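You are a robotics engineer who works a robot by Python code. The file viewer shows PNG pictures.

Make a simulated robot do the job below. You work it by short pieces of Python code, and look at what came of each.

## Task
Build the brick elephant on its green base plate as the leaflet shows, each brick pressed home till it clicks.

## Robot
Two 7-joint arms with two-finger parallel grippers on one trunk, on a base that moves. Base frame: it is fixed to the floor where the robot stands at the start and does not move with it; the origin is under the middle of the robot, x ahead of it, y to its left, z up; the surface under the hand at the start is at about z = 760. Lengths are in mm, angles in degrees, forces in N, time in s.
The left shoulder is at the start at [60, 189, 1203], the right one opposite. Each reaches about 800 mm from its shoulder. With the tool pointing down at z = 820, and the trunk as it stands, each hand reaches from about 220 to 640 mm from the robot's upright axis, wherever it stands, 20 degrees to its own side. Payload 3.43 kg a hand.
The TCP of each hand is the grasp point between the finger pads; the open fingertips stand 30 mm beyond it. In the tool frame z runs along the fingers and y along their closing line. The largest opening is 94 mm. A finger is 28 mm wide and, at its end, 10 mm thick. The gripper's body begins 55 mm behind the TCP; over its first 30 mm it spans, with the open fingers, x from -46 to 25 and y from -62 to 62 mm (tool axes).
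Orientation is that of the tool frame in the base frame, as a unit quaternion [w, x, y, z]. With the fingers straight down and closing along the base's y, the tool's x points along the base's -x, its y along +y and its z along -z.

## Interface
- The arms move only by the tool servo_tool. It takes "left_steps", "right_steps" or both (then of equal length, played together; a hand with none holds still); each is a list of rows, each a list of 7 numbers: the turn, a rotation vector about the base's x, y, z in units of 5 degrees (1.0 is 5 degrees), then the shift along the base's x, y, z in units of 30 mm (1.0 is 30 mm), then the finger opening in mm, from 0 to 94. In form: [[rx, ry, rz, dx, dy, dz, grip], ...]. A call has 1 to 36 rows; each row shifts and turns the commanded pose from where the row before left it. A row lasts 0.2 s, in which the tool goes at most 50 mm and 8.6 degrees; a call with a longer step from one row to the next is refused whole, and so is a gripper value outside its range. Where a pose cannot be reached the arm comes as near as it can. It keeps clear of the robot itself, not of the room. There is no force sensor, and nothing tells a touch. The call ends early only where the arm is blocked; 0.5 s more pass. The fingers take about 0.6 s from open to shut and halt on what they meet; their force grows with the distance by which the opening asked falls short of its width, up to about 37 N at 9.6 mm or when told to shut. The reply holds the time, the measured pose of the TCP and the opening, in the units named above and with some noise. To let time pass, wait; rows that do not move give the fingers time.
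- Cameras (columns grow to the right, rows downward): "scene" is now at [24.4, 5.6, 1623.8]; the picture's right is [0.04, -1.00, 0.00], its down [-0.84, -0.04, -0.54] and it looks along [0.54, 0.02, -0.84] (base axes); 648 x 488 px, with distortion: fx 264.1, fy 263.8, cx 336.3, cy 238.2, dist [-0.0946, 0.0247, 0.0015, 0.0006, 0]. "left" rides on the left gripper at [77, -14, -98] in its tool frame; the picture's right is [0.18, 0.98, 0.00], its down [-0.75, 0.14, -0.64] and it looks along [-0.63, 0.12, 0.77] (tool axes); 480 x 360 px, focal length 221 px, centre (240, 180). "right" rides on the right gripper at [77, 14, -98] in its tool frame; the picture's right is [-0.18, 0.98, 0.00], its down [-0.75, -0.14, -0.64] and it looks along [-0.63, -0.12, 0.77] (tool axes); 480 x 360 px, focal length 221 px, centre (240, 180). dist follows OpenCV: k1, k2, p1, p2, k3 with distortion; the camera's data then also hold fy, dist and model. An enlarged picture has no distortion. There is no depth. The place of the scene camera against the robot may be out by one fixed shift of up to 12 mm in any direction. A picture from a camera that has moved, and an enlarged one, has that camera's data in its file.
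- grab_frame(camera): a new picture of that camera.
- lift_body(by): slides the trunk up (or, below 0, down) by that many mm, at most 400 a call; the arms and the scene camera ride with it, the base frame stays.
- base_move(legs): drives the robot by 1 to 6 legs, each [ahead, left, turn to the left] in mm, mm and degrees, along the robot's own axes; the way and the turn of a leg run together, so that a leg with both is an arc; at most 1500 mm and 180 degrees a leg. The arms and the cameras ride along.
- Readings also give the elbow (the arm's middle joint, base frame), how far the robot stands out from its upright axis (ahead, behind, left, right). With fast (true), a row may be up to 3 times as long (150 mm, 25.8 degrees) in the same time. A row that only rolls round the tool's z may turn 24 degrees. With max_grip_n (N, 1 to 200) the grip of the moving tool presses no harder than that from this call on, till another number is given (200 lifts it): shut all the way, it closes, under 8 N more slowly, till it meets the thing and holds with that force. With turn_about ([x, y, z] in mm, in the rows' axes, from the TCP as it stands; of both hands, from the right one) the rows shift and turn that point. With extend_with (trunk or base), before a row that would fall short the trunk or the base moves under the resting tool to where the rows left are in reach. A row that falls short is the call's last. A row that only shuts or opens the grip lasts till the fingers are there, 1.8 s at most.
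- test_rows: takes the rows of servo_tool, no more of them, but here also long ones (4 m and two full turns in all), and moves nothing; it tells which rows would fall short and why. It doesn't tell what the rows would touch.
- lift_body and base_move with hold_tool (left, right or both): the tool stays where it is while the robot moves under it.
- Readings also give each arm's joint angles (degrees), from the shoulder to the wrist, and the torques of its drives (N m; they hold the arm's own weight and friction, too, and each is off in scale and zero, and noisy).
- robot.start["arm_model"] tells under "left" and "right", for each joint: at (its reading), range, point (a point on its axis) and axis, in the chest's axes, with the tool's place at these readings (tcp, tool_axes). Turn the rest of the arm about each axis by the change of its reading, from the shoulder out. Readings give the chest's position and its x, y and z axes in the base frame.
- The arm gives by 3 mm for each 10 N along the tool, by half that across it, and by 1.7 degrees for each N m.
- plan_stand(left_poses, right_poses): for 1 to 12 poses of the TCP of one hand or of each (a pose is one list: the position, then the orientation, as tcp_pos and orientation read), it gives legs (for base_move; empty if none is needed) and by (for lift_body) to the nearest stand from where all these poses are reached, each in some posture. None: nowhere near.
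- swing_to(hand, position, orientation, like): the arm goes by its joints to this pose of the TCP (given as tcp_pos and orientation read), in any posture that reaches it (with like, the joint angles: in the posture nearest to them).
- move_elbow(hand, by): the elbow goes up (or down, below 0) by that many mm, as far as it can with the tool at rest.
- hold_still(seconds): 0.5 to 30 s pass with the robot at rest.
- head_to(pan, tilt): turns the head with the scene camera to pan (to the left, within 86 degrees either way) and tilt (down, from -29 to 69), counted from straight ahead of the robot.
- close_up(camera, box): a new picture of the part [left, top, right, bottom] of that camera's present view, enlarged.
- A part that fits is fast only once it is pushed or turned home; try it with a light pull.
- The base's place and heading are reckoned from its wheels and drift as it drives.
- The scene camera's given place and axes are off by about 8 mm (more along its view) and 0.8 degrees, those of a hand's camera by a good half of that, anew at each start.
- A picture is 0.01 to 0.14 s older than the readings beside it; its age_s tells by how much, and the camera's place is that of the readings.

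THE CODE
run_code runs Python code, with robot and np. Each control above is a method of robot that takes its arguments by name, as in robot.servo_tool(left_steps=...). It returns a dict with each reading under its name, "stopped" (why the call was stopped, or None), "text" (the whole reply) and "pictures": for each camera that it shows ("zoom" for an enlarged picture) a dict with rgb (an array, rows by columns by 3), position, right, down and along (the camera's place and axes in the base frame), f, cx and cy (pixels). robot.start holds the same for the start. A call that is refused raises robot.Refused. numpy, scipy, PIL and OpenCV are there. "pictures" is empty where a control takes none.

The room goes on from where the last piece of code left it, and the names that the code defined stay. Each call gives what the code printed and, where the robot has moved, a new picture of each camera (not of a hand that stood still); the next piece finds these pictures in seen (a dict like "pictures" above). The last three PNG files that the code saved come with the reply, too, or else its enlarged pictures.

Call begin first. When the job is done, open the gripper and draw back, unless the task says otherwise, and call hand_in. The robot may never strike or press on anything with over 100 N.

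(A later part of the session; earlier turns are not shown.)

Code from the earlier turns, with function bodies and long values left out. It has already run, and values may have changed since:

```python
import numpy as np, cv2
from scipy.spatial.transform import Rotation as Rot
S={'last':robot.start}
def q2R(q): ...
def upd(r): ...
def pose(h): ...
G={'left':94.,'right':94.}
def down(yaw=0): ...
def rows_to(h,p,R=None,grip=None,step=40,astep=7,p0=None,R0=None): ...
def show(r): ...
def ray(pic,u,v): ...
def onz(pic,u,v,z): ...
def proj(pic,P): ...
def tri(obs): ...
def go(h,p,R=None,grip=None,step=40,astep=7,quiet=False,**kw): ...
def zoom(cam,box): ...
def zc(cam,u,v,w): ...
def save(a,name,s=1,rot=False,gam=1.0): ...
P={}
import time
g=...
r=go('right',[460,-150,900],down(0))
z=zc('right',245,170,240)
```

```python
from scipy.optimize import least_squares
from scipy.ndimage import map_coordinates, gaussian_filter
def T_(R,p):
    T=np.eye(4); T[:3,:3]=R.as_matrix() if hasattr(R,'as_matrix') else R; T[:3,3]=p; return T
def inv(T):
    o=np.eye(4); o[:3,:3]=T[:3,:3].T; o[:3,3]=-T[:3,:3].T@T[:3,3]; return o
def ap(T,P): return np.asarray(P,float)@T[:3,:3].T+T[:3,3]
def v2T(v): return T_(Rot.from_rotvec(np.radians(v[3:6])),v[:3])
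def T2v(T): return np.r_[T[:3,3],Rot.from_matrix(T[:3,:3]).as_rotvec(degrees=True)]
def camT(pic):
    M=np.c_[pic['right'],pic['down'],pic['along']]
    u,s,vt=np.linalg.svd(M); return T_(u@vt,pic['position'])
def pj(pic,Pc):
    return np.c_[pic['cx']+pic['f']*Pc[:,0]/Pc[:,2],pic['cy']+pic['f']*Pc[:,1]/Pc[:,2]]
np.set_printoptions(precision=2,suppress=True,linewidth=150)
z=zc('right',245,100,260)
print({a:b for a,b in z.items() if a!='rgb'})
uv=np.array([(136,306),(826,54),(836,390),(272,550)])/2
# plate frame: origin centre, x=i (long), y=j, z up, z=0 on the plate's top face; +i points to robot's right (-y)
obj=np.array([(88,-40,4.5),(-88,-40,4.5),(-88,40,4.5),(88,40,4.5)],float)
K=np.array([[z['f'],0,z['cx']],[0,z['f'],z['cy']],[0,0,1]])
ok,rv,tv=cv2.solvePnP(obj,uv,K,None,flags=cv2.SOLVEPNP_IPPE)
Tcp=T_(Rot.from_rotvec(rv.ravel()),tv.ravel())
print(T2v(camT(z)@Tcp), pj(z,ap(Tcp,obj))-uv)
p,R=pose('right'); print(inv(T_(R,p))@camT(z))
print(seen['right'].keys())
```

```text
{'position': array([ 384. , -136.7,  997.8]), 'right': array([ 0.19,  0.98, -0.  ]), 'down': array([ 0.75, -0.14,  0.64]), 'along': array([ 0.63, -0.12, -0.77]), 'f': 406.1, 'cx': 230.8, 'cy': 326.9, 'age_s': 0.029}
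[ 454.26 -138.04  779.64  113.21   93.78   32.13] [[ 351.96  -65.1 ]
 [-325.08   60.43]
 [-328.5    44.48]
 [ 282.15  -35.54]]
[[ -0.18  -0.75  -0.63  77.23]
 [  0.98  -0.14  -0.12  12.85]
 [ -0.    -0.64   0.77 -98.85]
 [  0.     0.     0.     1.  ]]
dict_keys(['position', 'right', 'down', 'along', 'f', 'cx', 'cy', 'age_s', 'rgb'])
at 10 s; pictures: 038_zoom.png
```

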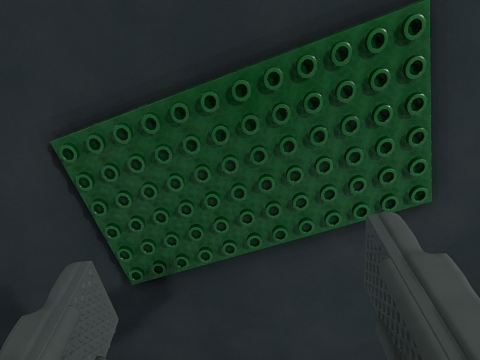

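```python
PITCH=16.; BH=19.2; SH=4.5; RO=4.7; RI=3.05
def stud_pts(cs,z,n=16,outer=True):
    a=np.arange(n)*2*np.pi/n+0.1
    Pp=[];Tt=[];Nn=[];Po=[]
    for c in cs:
        for rr,pol in ((RI,1),(RO,0)) if outer else ((RI,1),):
            Pp.append(np.c_[c[0]+rr*np.cos(a),c[1]+rr*np.sin(a),np.full(n,z)])
            Tt.append(np.c_[-np.sin(a),np.cos(a),np.zeros(n)])
            Nn.append(np.c_[np.cos(a),np.sin(a),np.zeros(n)])
            Po.append(np.full(n,pol))
    return np.vstack(Pp),np.vstack(Tt),np.vstack(Nn),np.concatenate(Po)
PLC=[((i-5.5)*16,(j-2.5)*16) for i in range(12) for j in range(6)]
def lum(pic,sig=0.8):
    k='L%g'%sig
    if k not in pic:
        a=pic['rgb'].astype(float)
        pic[k]=gaussian_filter(np.log(a.mean(2)+6),sig)
    return pic[k]
OFF=0.5   # pixel-centre convention
def samp(L,uv): return map_coordinates(L,[uv[...,1]-OFF,uv[...,0]-OFF],order=1,mode='nearest')
def edges(pic,Tco,M,rng_mm,keep=None):
    Pp,Tt,Nn,Po=M
    Pc=ap(Tco,Pp); uv=pj(pic,Pc)
    t=pj(pic,ap(Tco,Pp+0.1*Tt))-uv; t/=np.linalg.norm(t,axis=1)[:,None]+1e-12
    n=np.c_[t[:,1],-t[:,0]]
    o=pj(pic,ap(Tco,Pp+0.1*Nn))-uv
    n*=np.where((o*n).sum(1)<0,-1,1)[:,None]
    sc_=pic['f']/np.median(Pc[:,2])
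    R_=max(2.0,rng_mm*sc_)
    s=np.arange(-np.ceil(R_*2),np.ceil(R_*2)+1)*0.5
    L=lum(pic); H,W=L.shape
    q=uv[:,None,:]+s[None,:,None]*n[:,None,:]
    g=np.zeros(q.shape[:2])
    for w in (-1,0,1):
        qq=q+w*t[:,None,:]
        g+=(samp(L,qq+0.7*n[:,None,:])-samp(L,qq-0.7*n[:,None,:]))/3
    g=np.where(Po[:,None]==0,np.abs(g),g*Po[:,None])
    gw=g*np.exp(-0.5*(s/R_)**2)[None]
    k=gw.argmax(1); ii=np.arange(len(k)); kk=np.clip(k,1,len(s)-2)
    a,b,c=g[ii,kk-1],g[ii,kk],g[ii,kk+1]
    dl=np.clip(0.5*(a-c)/np.minimum(a-2*b+c,-1e-9),-1,1)
    d=s[kk]+0.5*dl
    ok=(k==kk)&(b>0.02)&(uv[:,0]>3)&(uv[:,0]<W-3)&(uv[:,1]>3)&(uv[:,1]<H-3)&(Pc[:,2]>20)
    if keep is not None: ok&=keep
    return dict(P=Pp[ok],uv=(uv+d[:,None]*n)[ok],n=n[ok],w=np.sqrt(np.clip(b[ok]/0.15,0,1)),sc=sc_,ok=ok)
def eres(pic,Tco,E):
    return ((pj(pic,ap(Tco,E['P']))-E['uv'])*E['n']).sum(1)*E['w']
def ringscore(pic,Tco,cs,z):
    a=np.arange(12)*np.pi/6; cs=np.array(cs); L=lum(pic); H,W=L.shape
    def ring(rr):
        Pp=np.stack([cs[:,0,None]+rr*np.cos(a),cs[:,1,None]+rr*np.sin(a),np.full((len(cs),12),z)],-1).reshape(-1,3)
        uv=pj(pic,ap(Tco,Pp)); ins=((uv[:,0]>0)&(uv[:,0]<W)&(uv[:,1]>0)&(uv[:,1]<H))
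        return samp(L,uv),ins
    A,i1=ring(3.85);B,i2=ring(2.2)
    return (np.clip(A-B,-.5,.5)*(i1&i2)).mean()
def fit6(pic,Tco,M,rngs=(1.2,0.8,0.5,0.4),keep=None):
    for rg in rngs:
        E=edges(pic,Tco,M,rg,keep)
        s=least_squares(lambda v:eres(pic,Tco@v2T(v),E),np.zeros(6),loss='cauchy',f_scale=max(0.4,0.25*rg*E['sc']))
        Tco=Tco@v2T(s.x)
    return Tco,E,np.median(np.abs(s.fun))
def overlay(pic,items,s=2,gam=0.6):
    a=(255*(pic['rgb']/255.)**gam).astype(np.uint8)
    a=cv2.resize(a,None,fx=s,fy=s,interpolation=cv2.INTER_CUBIC)
    for Tco,Pp,col in items:
        Pc=ap(Tco,Pp); Pc=Pc[Pc[:,2]>10]
        for u,v in pj(pic,Pc):
            if abs(u)<5000 and abs(v)<5000: cv2.circle(a,(int((u*s-0.5)*16),int((v*s-0.5)*16)),16,col,-1,cv2.LINE_AA,4)
    return a
MP=stud_pts(PLC,SH)
Tc=camT(z)
s=least_squares(lambda v:(pj(z,ap(inv(Tc)@v2T(v),obj))-uv).ravel(),[480,-150,770,0,0,-85]); print(s.x,s.fun)
Tco,E,e=fit6(z,inv(Tc)@v2T(s.x),MP)
print(T2v(Tc@Tco),e,len(E['P']))
TP0=Tc@Tco
save(overlay(z,[(Tco,MP[0],(255,0,0))],3),'a.png')
```

```text
[ 462.83 -142.76  769.08    0.5     0.21  -82.81] [ 0.12  0.12 -0.    0.06  0.12 -0.11 -0.28 -0.09]
[ 462.98 -142.31  770.39    0.38    0.28  -82.75] 0.3589486239287325 2098
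at 10 s; pictures: a.png
```

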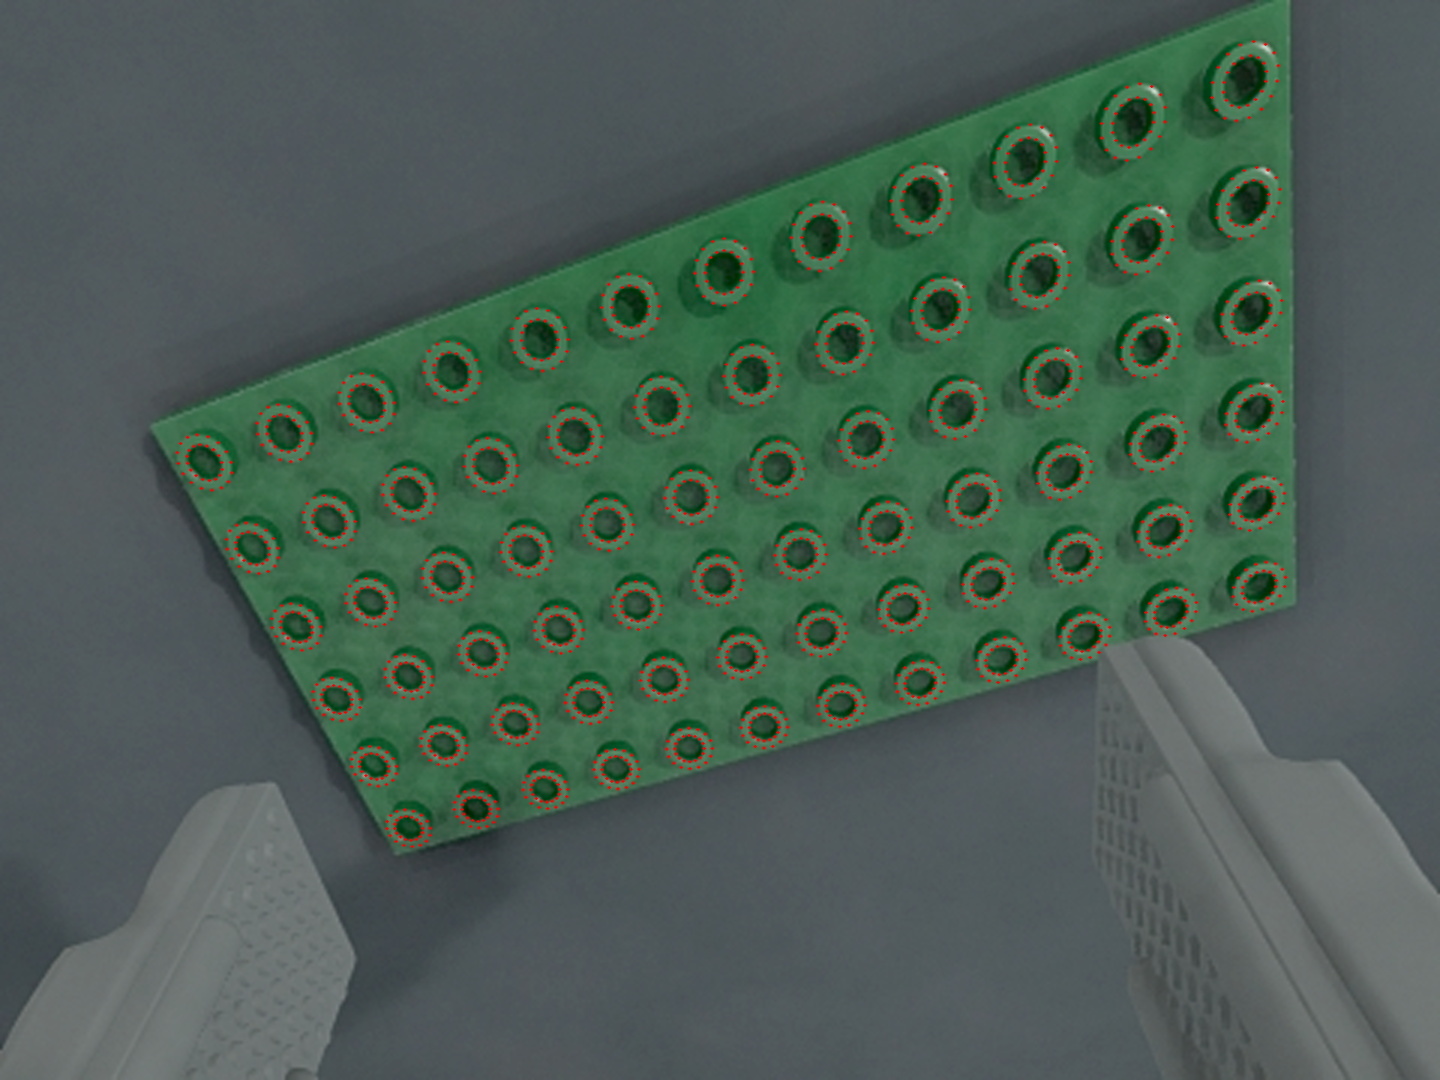

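```python
def mosaic(u0,v0,nu,nv,k=4,cam='right'):
    w=480//k; h=360//k
    u0=int(min(max(u0,0),480-nu*w)); v0=int(min(max(v0,0),360-nv*h))
    rows=[];first=None
    for b in range(nv):
        row=[]
        for a in range(nu):
            t=zoom(cam,[u0+a*w,v0+b*h,u0+(a+1)*w,v0+(b+1)*h])
            if first is None: first=t
            row.append(t['rgb'])
        rows.append(np.hstack(row))
    o=dict(first); o['rgb']=np.vstack(rows); o['tcp']=pose(cam); o['joints']=S['last'][cam+'_joint angles']
    return o
t0=time.time()
m=mosaic(120,0,2,2,4); print(time.time()-t0,m['f'],m['cx'],m['cy'])
Tco,E,e=fit6(m,inv(camT(m))@TP0,MP)
print(T2v(camT(m)@Tco),e,len(E['P']))
E=edges(m,Tco,MP,0.4); res=eres(m,Tco,E)/E['w']/E['sc']; po=MP[3][E['ok']]
print('inner',np.median(res[po==1]),'outer',np.median(res[po==0]))
save(overlay(m,[(Tco,MP[0],(255,0,0))],1.5),'a.png')
```

```text
1.9157817363739014 884.3 480.0 720.0
[ 462.97 -142.37  770.38    0.37    0.4   -82.75] 0.35254412545025154 2291
inner 0.1058474347834881 outer 0.06678528816256682
at 10 s; pictures: a.png
```

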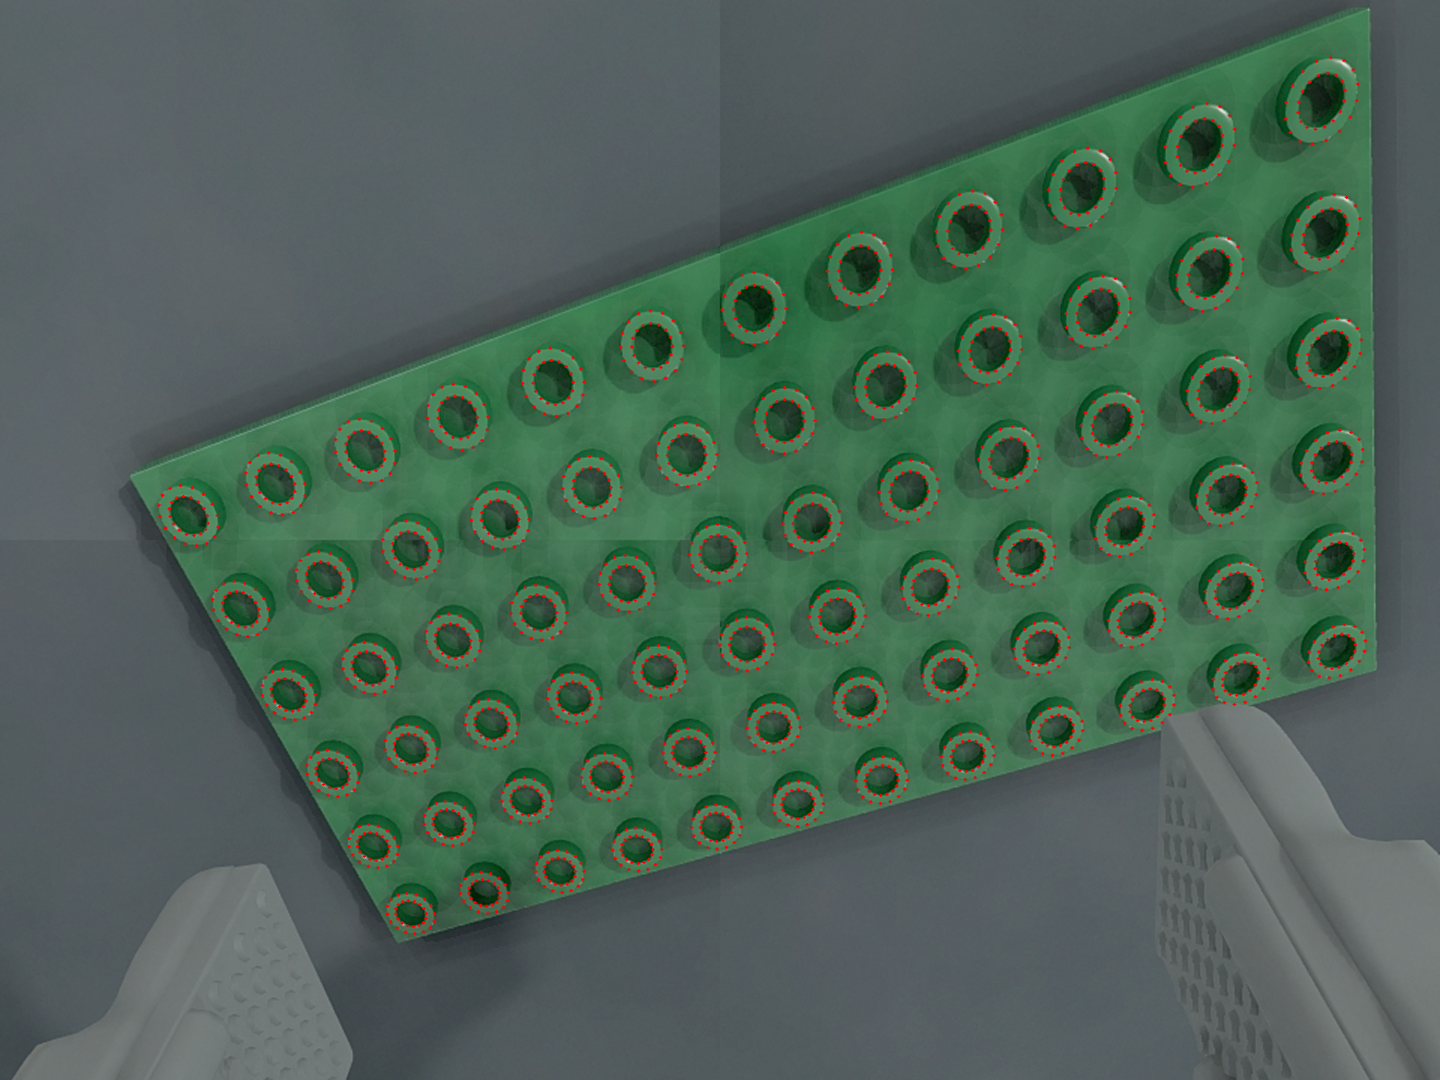

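```python
RI=2.95;RO=4.65
def stud_pts(cs,z,n=16):
    a=np.arange(n)*2*np.pi/n+0.1
    Pp=[];Tt=[];Nn=[];Po=[]
    for c in cs:
        for rr,pol in ((RI,1),(RO,-1)):
            Pp.append(np.c_[c[0]+rr*np.cos(a),c[1]+rr*np.sin(a),np.full(n,z)])
            Tt.append(np.c_[-np.sin(a),np.cos(a),np.zeros(n)])
            Nn.append(np.c_[np.cos(a),np.sin(a),np.zeros(n)])
            Po.append(np.full(n,pol))
    return np.vstack(Pp),np.vstack(Tt),np.vstack(Nn),np.concatenate(Po)
MP=stud_pts(PLC,SH)
CMD={h:pose(h) for h in ('left','right')}
CMD['right']=(pose('right')[0],down(0))
def mv(h,p=None,R=None,grip=None,step=40,astep=7,settle=0,quiet=False,**kw):
    p0,R0=CMD[h]
    p=p0 if p is None else np.array(p,float); R=R0 if R is None else R
    rows=rows_to(h,p,R,grip,step,astep,p0,R0)
    if grip is not None: G[h]=grip
    rows+= [[0]*6+[G[h]]]*settle
    bad=False
    for i in range(0,len(rows),36):
        r=upd(robot.servo_tool(**{h+'_steps':rows[i:i+36]},**kw))
        if r['stopped'] or 'out of reach' in r['text']:
            print('STOP',r['stopped'],[l for l in r['text'].split('\n') if 'reach' in l or 'block' in l]); bad=True; break
    CMD[h]=(p,R)
    e=pose(h)[0]-p
    if bad: CMD[h]=pose(h); print('resync',pose(h)[0])
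    elif np.linalg.norm(e)>4 and not quiet: print('OFF',e)
    S['bad']=bad
    return r
CAL=[m]
pc=TP0[:3,3]
def calview(yaw,tx,ty,dist,off=(0,0)):
    R=Rot.from_euler('z',yaw,degrees=True)*Rot.from_euler('xy',[tx,ty],degrees=True)*down(0)
    # plate centre placed at tool coords (off, dist)
    p=pc-R.apply([off[0],off[1],dist])
    r=mv('right',p,R,settle=2)
    m=mosaic(120,0,2,2,4); CAL.append(m)
    print(yaw,tx,ty,p,pose('right')[0]-p,S['last']['right_joint angles'])
for a in [(0,0,0,110),(0,15,0,130),(0,-15,0,130),(0,0,18,130),(0,0,-15,140),(45,0,0,130),(90,0,0,130),(130,0,0,130),(90,0,15,130),(20,0,0,170),(-45,0,0,130),(-90,0,0,130),(-90,0,15,130),(-125,0,0,130),(-60,0,0,110)]:
    calview(*a)
```

```text
0 0 0 [ 462.98 -142.31  880.39] [-2.18 -0.39  0.41] [-6.5, 47.0, 25.0, 88.0, -0.4, 20.0, 7.0]
0 15 0 [ 462.98 -175.95  895.96] [-0.18  1.05 -0.46] [5.9, 43.2, 29.7, 85.4, 34.1, 27.5, -36.9]
0 -15 0 [ 462.98 -108.66  895.96] [-0.58  0.26  1.24] [-18.4, 47.8, 23.6, 84.6, -28.5, 31.6, 43.8]
0 0 18 [ 503.15 -142.31  894.02] [-3.65 -0.89 -0.52] [-5.2, 70.7, -2.7, 75.0, 1.9, 54.3, 4.0]
0 0 -15 [ 426.74 -142.31  905.62] [-1.54  0.21  0.38] [-8.2, 13.1, 67.5, 81.8, -38.5, 3.1, 46.6]
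45 0 0 [ 462.98 -142.31  900.39] [-0.58 -0.09  0.91] [-6.5, 34.9, 43.9, 75.2, 0.1, 25.9, -38.2]
90 0 0 [ 462.98 -142.31  900.39] [-0.78  0.21  0.51] [-6.4, 35.1, 43.7, 75.3, 0.5, 26.0, -84.1]
130 0 0 [ 462.98 -142.31  900.39] [-0.78 -0.49  0.91] [-6.3, 35.1, 43.4, 75.5, 0.8, 26.0, -124.5]
90 0 15 [ 462.98 -108.66  895.96] [-1.28  0.36  0.54] [-18.2, 38.1, 45.9, 67.1, -24.5, 36.2, -50.8]
20 0 0 [ 462.98 -142.31  940.39] [-1.28 -0.89  0.61] [-6.3, 26.2, 48.2, 74.4, 0.6, 30.9, -13.9]
-45 0 0 [ 462.98 -142.31  900.39] [-1.88 -0.69  2.01] [-6.3, 32.6, 48.6, 71.4, 0.3, 27.3, 51.3]
-90 0 0 [ 462.98 -142.31  900.39] [-0.68 -1.19  0.01] [-6.5, 32.7, 49.1, 70.7, -0.4, 27.7, 97.1]
-90 0 15 [ 462.98 -175.95  895.96] [-1.38 -0.15  0.04] [5.8, 32.5, 52.8, 67.4, 28.6, 31.7, 59.3]
-125 0 0 [ 462.98 -142.31  900.39] [-0.98 -0.79  1.41] [-6.6, 35.1, 43.5, 75.4, -0.4, 26.0, 132.0]
-60 0 0 [ 462.98 -142.31  880.39] [-1.08 -0.29  0.21] [-6.6, 38.6, 43.4, 73.9, -0.6, 24.1, 67.3]
at 39 s; pictures: scene, right, 115_zoom.png, 116_zoom.png, 117_zoom.png
```

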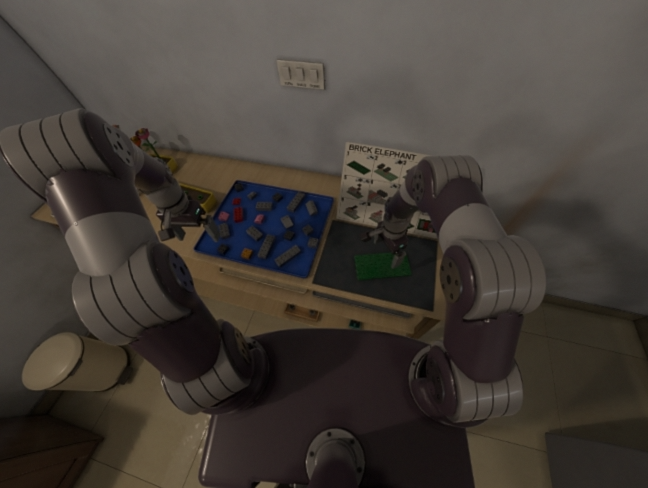

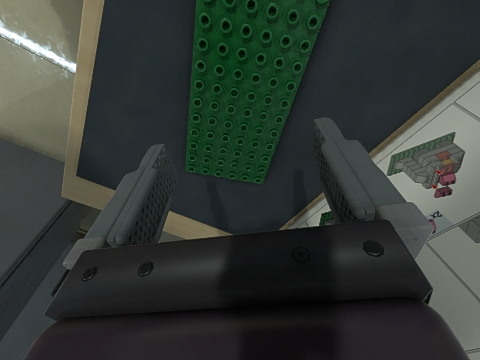

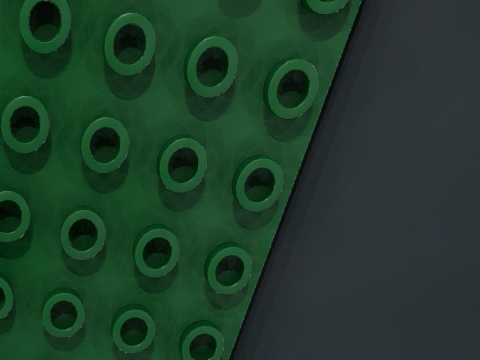

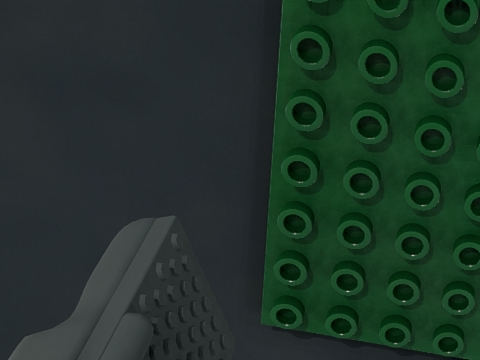

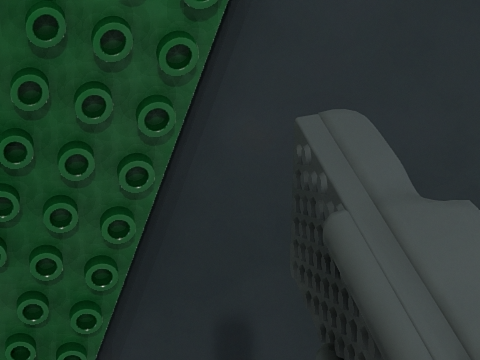

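```python
def coarse(pic,Tco,cs,z,rng=7,st=1.0):
    best=(-9,None)
    for dx in np.arange(-rng,rng+.1,st):
        for dy in np.arange(-rng,rng+.1,st):
            T=Tco@v2T([dx,dy,0,0,0,0]); s=ringscore(pic,T,cs,z)
            if s>best[0]: best=(s,T,dx,dy)
    return best
for m in CAL:
    Tc=camT(m)
    b=coarse(m,inv(Tc)@TP0,PLC,SH)
    Tco,E,e=fit6(m,b[1],MP,(1.5,1.2,0.8,0.5,0.4))
    m['Tco']=Tco; m['E']=E
    print(round(b[0],2),b[2:],T2v(Tc@Tco),round(e,2),len(E['P']), T2v(inv(T_(m['tcp'][1],m['tcp'][0]))@Tc))
```

```text
0.5 (np.float64(0.0), np.float64(0.0)) [ 462.92 -142.36  770.39    0.45    0.32  -82.75] 0.14 2288 [ 77.23  12.85 -98.85 -28.93 -34.78  96.11]
0.49 (np.float64(-1.0), np.float64(1.0)) [ 464.03 -141.69  769.24    0.52    0.28  -82.74] 0.15 2263 [ 74.82  13.56 -97.21 -29.01 -34.83  96.09]
0.5 (np.float64(-1.0), np.float64(1.0)) [ 464.23 -141.47  769.66    0.64    0.3   -82.66] 0.15 2285 [ 76.4   12.56 -98.89 -29.22 -34.88  95.89]
0.43 (np.float64(-2.0), np.float64(-1.0)) [ 462.7  -141.18  768.22    0.6     0.3   -82.68] 0.16 2271 [ 77.49  13.94 -96.14 -28.96 -34.83  96.16]
0.5 (np.float64(0.0), np.float64(1.0)) [ 463.81 -142.5   769.      0.43    0.1   -82.91] 0.13 2296 [ 76.97  13.58 -98.63 -28.9  -35.06  96.11]
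0.5 (np.float64(-2.0), np.float64(-1.0)) [ 462.33 -140.72  769.9     0.59    0.34  -82.49] 0.16 2293 [ 76.24  13.7  -98.43 -29.08 -34.8   95.96]
0.49 (np.float64(-1.0), np.float64(0.0)) [ 462.56 -141.66  770.7     0.18    0.52  -82.66] 0.15 2258 [ 78.09  13.3  -99.13 -28.86 -34.96  95.91]
0.45 (np.float64(-1.0), np.float64(-1.0)) [ 461.61 -141.09  769.51   -0.36    0.58  -82.67] 0.15 2107 [ 77.85  13.94 -98.17 -28.85 -34.82  96.12]
0.44 (np.float64(-1.0), np.float64(-2.0)) [ 460.73 -141.83  770.04   -0.55    0.29  -82.72] 0.15 2087 [ 78.02  14.72 -98.68 -28.98 -34.79  96.  ]
0.45 (np.float64(-2.0), np.float64(-2.0)) [ 461.28 -140.51  769.35   -0.2     0.39  -82.88] 0.14 2099 [ 78.47  14.06 -98.17 -28.83 -34.94  96.12]
0.48 (np.float64(-3.0), np.float64(0.0)) [ 462.85 -139.77  768.86    0.29    0.46  -82.68] 0.13 2304 [ 76.26  14.78 -96.95 -29.02 -34.95  96.01]
0.47 (np.float64(0.0), np.float64(1.0)) [ 463.52 -142.33  770.53    0.48   -0.15  -82.69] 0.15 2139 [ 75.54  15.18 -97.97 -28.91 -34.89  96.09]
0.44 (np.float64(3.0), np.float64(-2.0)) [ 461.76 -145.03  770.88    0.13   -0.64  -82.74] 0.14 2085 [ 76.02  14.46 -99.09 -29.16 -34.99  96.07]
0.38 (np.float64(2.0), np.float64(-2.0)) [ 461.96 -144.77  771.18    0.16   -0.52  -82.85] 0.13 2077 [  75.31   14.52 -100.82  -29.07  -34.91   96.08]
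0.41 (np.float64(3.0), np.float64(-2.0)) [ 461.74 -144.67  771.29   -0.08   -0.64  -82.67] 0.13 2208 [ 76.56  15.33 -98.64 -29.04 -34.93  96.01]
0.44 (np.float64(1.0), np.float64(0.0)) [ 463.17 -143.09  770.03    0.54   -0.31  -82.73] 0.15 2026 [ 75.73  14.48 -98.72 -28.9  -34.72  96.22]
at 39 s; pictures: none, as the robot has not moved
```

```python
def he(Ts,X0,free_scale=False):
    def f(v):
        X=X0@v2T(v[:6]); TP=TP0@v2T(v[6:12]); out=[]
        for T,m in zip(Ts,CAL):
            Tco=m['Tco'].copy()
            if free_scale: Tco[:3,3]*=1+v[12]/100
            d=T2v(inv(T)@TP@inv(Tco)@inv(X)); out.append(d*np.array([1,1,1,6,6,6]))
        return np.concatenate(out)
    s=least_squares(f,np.zeros(13 if free_scale else 12))
    res=s.fun.reshape(-1,6)/np.array([1,1,1,6,6,6])
    print('x',s.x); print('plate',T2v(TP0@v2T(s.x[6:12]))); print('std',res.std(0))
    return X0@v2T(s.x[:6]),TP0@v2T(s.x[6:12]),res
Xc,TPc,res=he([camT(m) for m in CAL],np.eye(4)); print(res)
he([camT(m) for m in CAL],np.eye(4),True)
Mn=np.c_[[-0.18,0.98,0],[-0.75,-0.14,-0.64],[-0.63,-0.12,0.77]]
u,s_,vt=np.linalg.svd(Mn); N0=T_(u@vt,[77,14,-98])
Xt,TPt,res=he([T_(m['tcp'][1],m['tcp'][0]) for m in CAL],N0); print(res)
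print(Xt)
```

```text
x [ 0.9  -2.17  0.74  0.03 -0.27 -0.55  0.05 -1.09 -2.4  -0.1  -0.44  0.29]
plate [ 461.91 -142.47  767.99   -0.02   -0.02  -82.46]
std [0.57 0.61 0.68 0.06 0.06 0.03]
[[ 0.51 -0.24  0.37 -0.09  0.05 -0.01]
 [-0.38 -0.04 -1.   -0.01  0.02 -0.03]
 [-0.2   0.16 -0.84  0.07 -0.15  0.  ]
 [-0.06  1.3  -0.73 -0.06 -0.04 -0.05]
 [ 0.49  0.43 -0.39  0.06  0.07 -0.03]
 [-0.48  0.64  0.23 -0.03 -0.07  0.  ]
 [ 0.59 -0.12  0.78  0.02  0.    0.06]
 [ 0.78  0.24 -0.4  -0.02 -0.07 -0.02]
 [ 0.23  0.37  0.25  0.07  0.02 -0.01]
 [-0.22  0.05 -0.2  -0.    0.08 -0.  ]
 [-1.31  0.33 -1.07 -0.09  0.02  0.05]
 [-0.7  -0.04  0.72 -0.03  0.05  0.07]
 [ 0.62 -0.97  0.1   0.14  0.03 -0.03]
 [ 0.66 -0.93  1.32  0.05  0.01 -0.01]
 [-0.37 -1.2   0.73 -0.02 -0.03  0.02]
 [-0.16  0.02  0.15 -0.05  0.01 -0.03]]
x [ 0.89 -3.09  3.17  0.03 -0.27 -0.55  0.07 -1.09 -2.36 -0.1  -0.45  0.29 -1.08]
plate [ 461.9  -142.5   768.02   -0.02   -0.02  -82.46]
std [0.57 0.6  0.67 0.06 0.06 0.03]
x [ 1.53 -1.73  0.15  0.02 -0.29 -0.4  -1.28 -1.55 -2.12 -0.14 -0.41  0.25]
plate [ 461.28 -141.22  768.28   -0.03    0.05  -82.5 ]
std [0.57 0.35 0.53 0.05 0.07 0.05]
[[ 0.63  0.06  0.   -0.08  0.03 -0.02]
 [-0.9   0.02  0.46 -0.07  0.03 -0.03]
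 [ 0.26 -0.89 -1.01  0.01 -0.06 -0.07]
 [ 0.5   0.11  0.54  0.01  0.04  0.06]
 [ 0.4   0.4  -0.63  0.06  0.03  0.04]
 [-0.96 -0.18 -0.47 -0.01 -0.02 -0.07]
 [ 0.2   0.28 -0.03  0.07  0.03 -0.05]
 [-0.17  0.37 -0.09  0.06  0.06  0.08]
 [-0.51  0.15 -0.15 -0.06  0.03 -0.11]
 [ 0.66 -0.35 -0.21 -0.   -0.    0.02]
 [-0.27  0.22  0.2  -0.02 -0.15  0.  ]
 [-0.53  0.28  1.02 -0.02  0.03  0.05]
 [ 0.69  0.22 -0.03 -0.   -0.03 -0.01]
 [-0.75  0.1  -0.51  0.   -0.02  0.01]
 [ 0.59 -0.67  0.96  0.1  -0.12 -0.  ]
 [ 0.16 -0.11 -0.06 -0.04  0.13  0.07]]
[[ -0.18  -0.76  -0.63  77.93]
 [  0.98  -0.13  -0.12  15.73]
 [  0.01  -0.64   0.77 -96.77]
 [  0.     0.     0.     1.  ]]
at 39 s; pictures: none, as the robot has not moved
```

```python
X=Xt.copy(); TP=TPt.copy()
def seg(a,b,st=1.0):
    a=np.array(a,float);b=np.array(b,float);n=max(2,int(np.linalg.norm(b-a)/st)); return a+np.linspace(0,1,n)[:,None]*(b-a)
def finger_wire(w,tip=30):
    o=[]
    for s in (-1,1):
        y=s*w/2;y2=s*(w/2+10)
        o+=[seg((14,y,tip),(-14,y,tip)),seg((14,y,tip),(14,y,0)),seg((-14,y,tip),(-14,y,0)),seg((14,y,tip),(14,y2,tip))]
    return np.vstack(o)
mv('right',[440,-140,900],down(0))
ims=[]
for w in (94,32,0):
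    r=mv('right',grip=w,settle=4); print(r['right_gripper_width'])
    m=mosaic(120,90,2,2,4) if w==94 else mosaic(160,100,2,2,6)
    ims.append(m)
    save(overlay(m,[(inv(X),finger_wire(r['right_gripper_width']),(255,0,0))],1.25),'f%d.png'%w)
FIM=ims
```

```text
93.9
32.0
0.0
at 45 s; pictures: scene, right, f94.png, f32.png, f0.png
```

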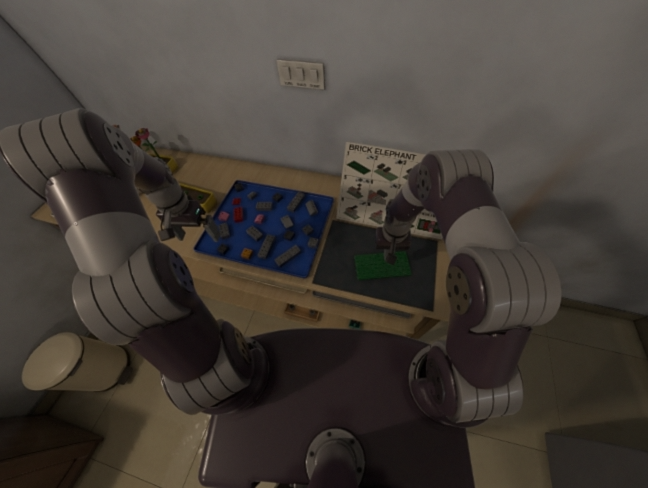

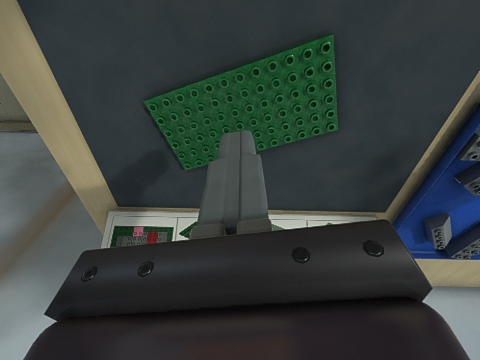

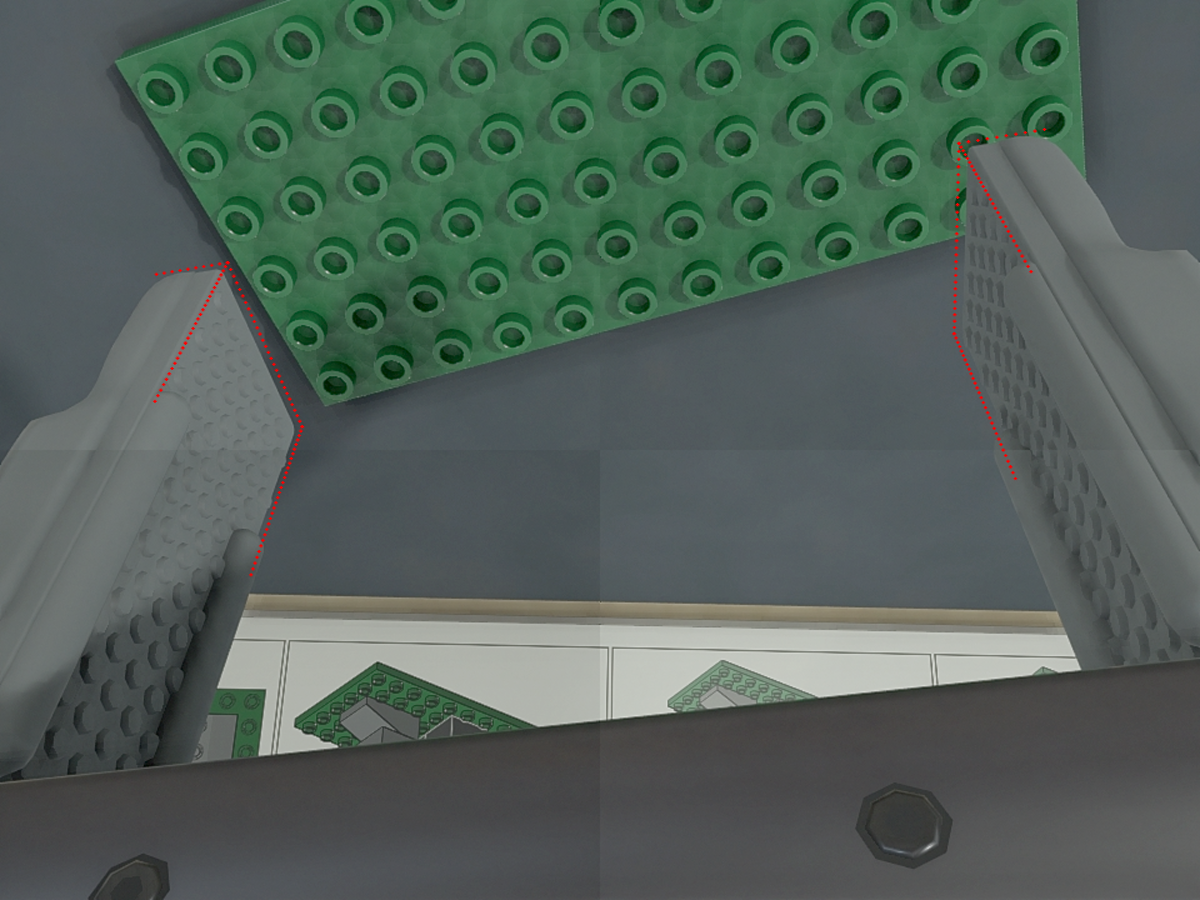

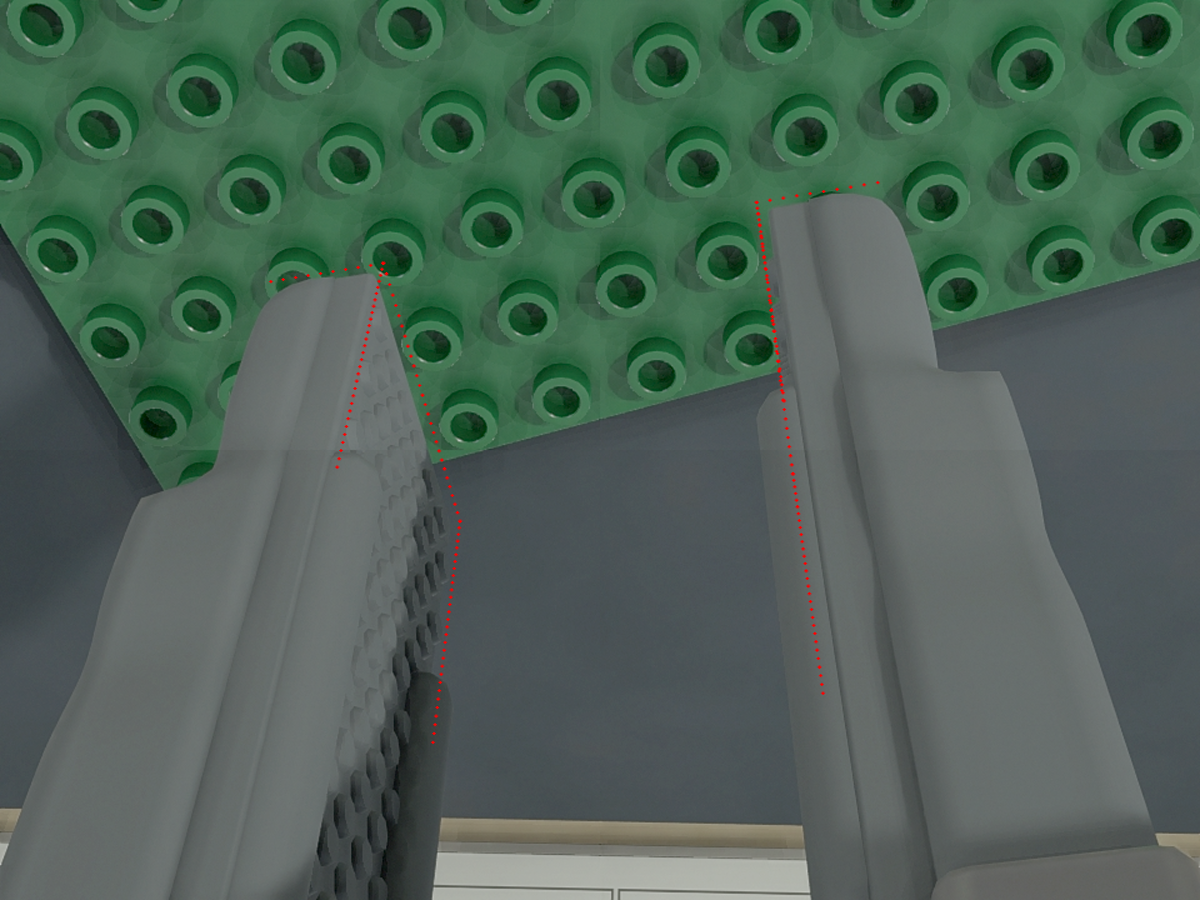

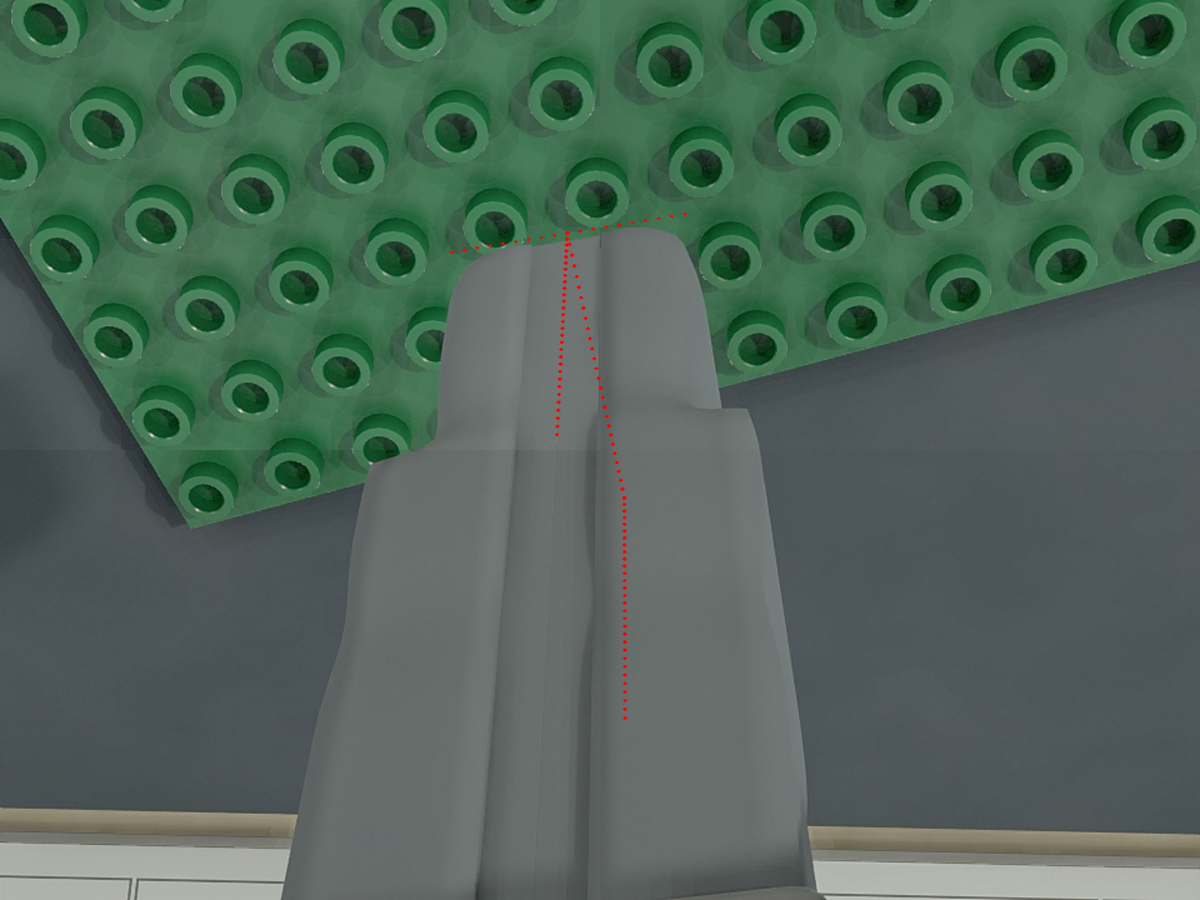

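```python
mv('right',[400,-140,1000],down(0),grip=94)
zs=zoom('scene',[190,170,340,283])
B0={'k1':(218,72),'k2':(383,115),'k3':(433,275),'k4':(150,333),'g22a':(512,255),'g22b':(533,305),'g24a':(327,152),'g24b':(285,268),'g24c':(152,255),'r24':(214,188),'rp':(207,133),'g26a':(463,135),'g26b':(338,323),'g26c':(427,362),'s22':(275,108),'s24':(528,160),'s32':(425,220),'p1':(152,196),'p2':(307,208),'o':(253,353)}
for n,(u,v) in B0.items(): print(n,onz(zs,u,v,780).round())
mv('right',[380,-100,1050],down(150))
g=robot.grab_frame(camera='right')['pictures']['right']; save(g['rgb'],'a.png',2,gam=0.6)
print(S['last']['text'])
```

```text
OFF [-3.3 -0.6  3.1]
k1 [836. 479. 780.]
k2 [784. 295. 780.]
k3 [589. 215. 780.]
k4 [515. 460. 780.]
g22a [614. 144. 780.]
g22b [560. 119. 780.]
g24a [732. 342. 780.]
g24b [590. 354. 780.]
g24c [599. 482. 780.]
r24 [681. 444. 780.]
rp [751. 469. 780.]
g26a [760. 209. 780.]
g26b [533. 293. 780.]
g26c [496. 207. 780.]
s22 [788. 408. 780.]
s24 [731. 140. 780.]
s32 [652. 232. 780.]
p1 [669. 502. 780.]
p2 [661. 348. 780.]
o [498. 363. 780.]
time: 51.8
left_tcp_pos: [398.8, 402.4, 1044.8]
left_orientation: [0.0, 0.001, 1.0, -0.001]
left_gripper_width: 94.2
left_joint angles: [32.1, 24.1, 20.2, 96.0, 0.0, 39.8, -32.1]
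left_joint torques: [-0.37, -10.92, -8.9, -4.21, -0.02, 0.14, 0.0]
left_elbow: [230.1, 296.6, 1437.4]
right_tcp_pos: [379.1, -101.3, 1050.7]
right_orientation: [0.002, 0.965, -0.26, -0.002]
right_gripper_width: 93.6
right_joint angles: [-15.3, 2.8, 40.1, 100.5, 0.0, 37.0, -134.6]
right_joint torques: [0.47, -8.89, -9.15, -4.05, 0.2, 0.02, 0.08]
right_elbow: [196.6, -153.2, 1453.9]
right joints allow a turn about the tool's z of: [300.0, -30.0]
trunk travel left (down, up): [-779.0, 211.0]
robot x, y, heading: [1.6, 2.9, 0.2]
stands out: [465.0, 230.0, 464.0, 268.0]
chest position: [1.1, 1.2, 1201.6]
chest axes: [[1.0, 0.0, -0.0013], [0.0, 1.0, -0.0009], [0.0013, 0.0009, 1.0]]
head pan, tilt: [2.5, 57.0]
at 52 s; pictures: scene, right, a.png
```

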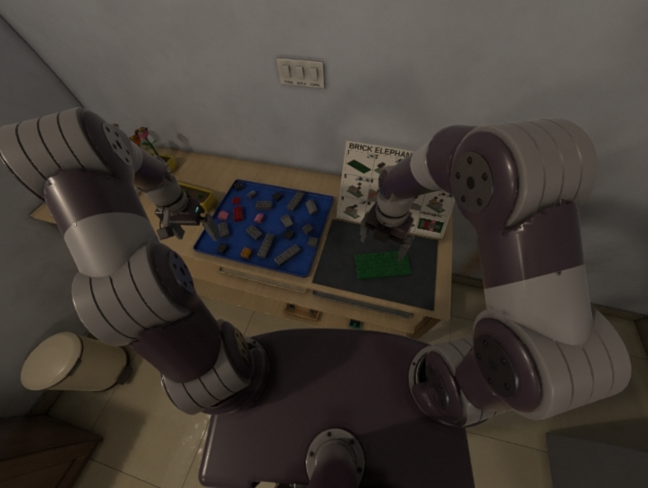

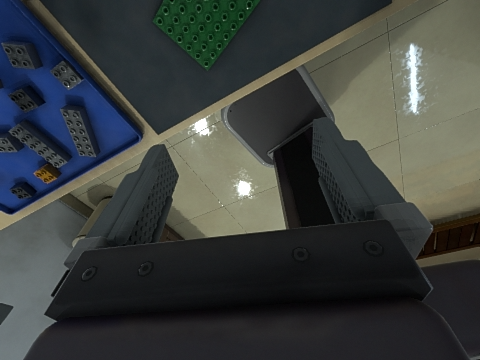

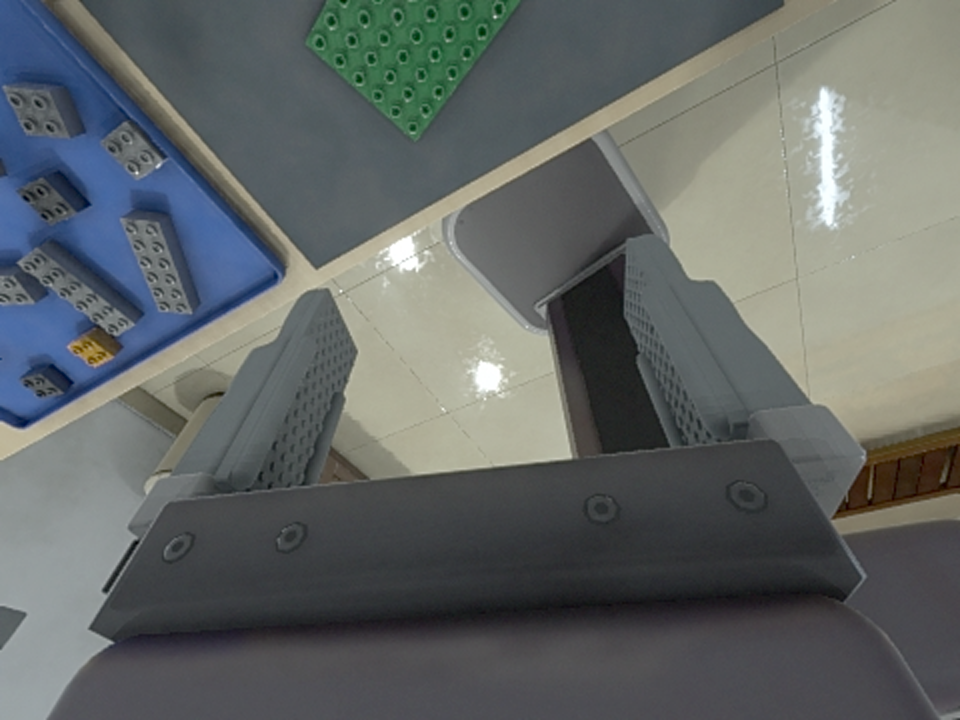

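```python
gA=g
mv('right',[230,-480,1000],down(90))
mv('right',[230,-480,880],down(90))
gB=robot.grab_frame(camera='right')['pictures']['right']
zB=zc('right',240,110,300); save(zB['rgb'],'a.png',2,gam=0.6)
```

```text
OFF [-1.5 -2.8  2.7]
at 56 s; pictures: scene, right, a.png
```

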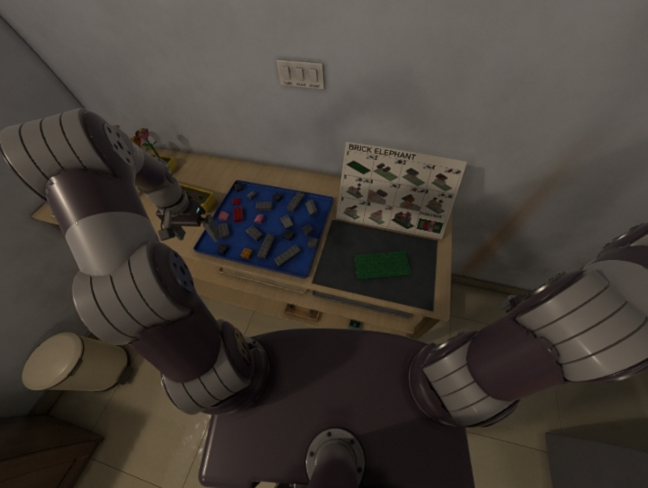

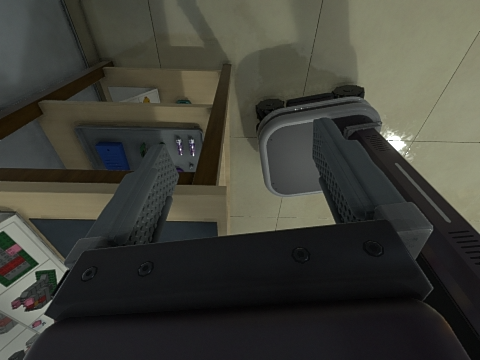

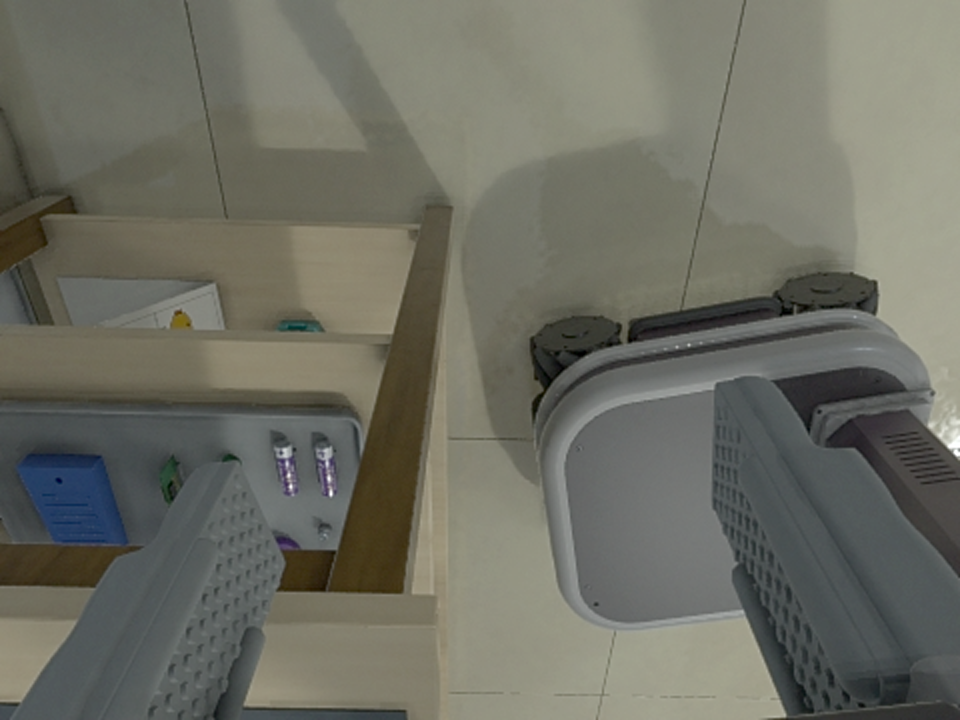

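```python
for n,(u,v,zz) in dict(topcorner=(436,596,760),topedge=(446,718,760),legfoot=(452,207,0),wheelF=(531,345,70),wheelB=(877,290,70),baseF=(537,450,200),baseF2=(560,590,200),baseB=(925,370,200),shelf=(447,560,150)).items():
    print(n,onz(zB,u/2,v/2,zz).round())
for u,v in ((790,5),(330,285),(20,450)): print(onz(gA,u/2,v/2,760).round())
def q_(R):
    x,y,z_,w=R.as_quat(); return [w,x,y,z_]
pl=[461,-141,830]
for tgt in ([820,480,800],[770,300,800],[580,215,800],[500,460,800]):
    r=robot.plan_stand(right_poses=[tgt+q_(down(0))]); print(tgt,r['text'])
r=robot.plan_stand(right_poses=[[461,-141,830]+q_(down(0)),[580,215,800]+q_(down(0)),[500,460,800]+q_(down(0))]); print(r['text'])
```

```text
topcorner [ 267. -370.  760.]
topedge [ 280. -291.  760.]
legfoot [ 284. -350.    0.]
wheelF [ 211. -184.   70.]
wheelB [-227. -173.   70.]
baseF [ 223. -102.  200.]
baseF2 [220. 136. 200.]
baseB [-235. -123.  200.]
shelf [381.  89. 150.]
[ 291. -310.  760.]
[363. 109. 760.]
[482. 644. 760.]
[820, 480, 800] legs: [[150.0, 450.0, 0.0], [0.0, 0.0, 60.0]]
by: -200.0
[770, 300, 800] legs: [[150.0, 375.0, 0.0], [0.0, 0.0, 60.0]]
by: 0.0
[580, 215, 800] legs: [[75.0, 150.0, 0.0], [0.0, 0.0, 15.0]]
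by: -100.0
[500, 460, 800] legs: [[150.0, 375.0, 0.0]]
by: 0.0
legs: [[150.0, 375.0, 0.0]]
by: 0.0
at 56 s; pictures: scene
```

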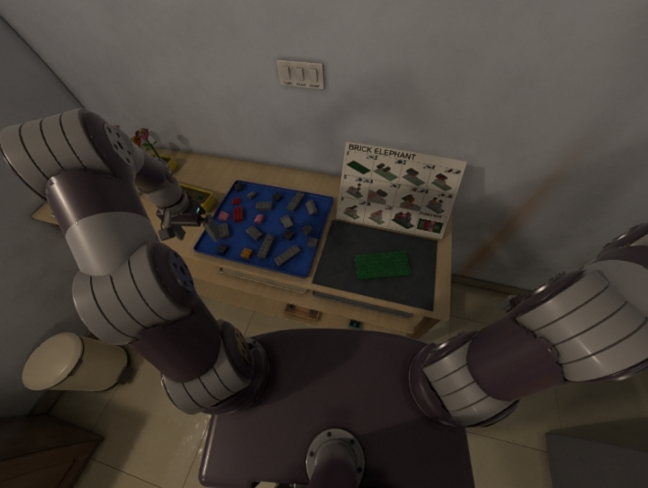

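```python
mv('right',[300,-400,1020],down(0))
CMD['left']=(pose('left')[0],down(0))
mv('left',[330,230,1050],down(0))
ims=[]
for pan,tilt in ((80,40),(-80,40)):
    r=robot.head_to(pan=pan,tilt=tilt); upd(r)
    g=robot.grab_frame(camera='scene')['pictures']['scene']; ims.append(g)
save(np.hstack([i['rgb'] for i in ims]),'a.png',1.3,gam=0.6)
r=robot.head_to(pan=0,tilt=57); upd(r); print(r['stands out'])
```

```text
[377.0, 230.0, 292.0, 463.0]
at 68 s; pictures: scene, right, left, a.png
```

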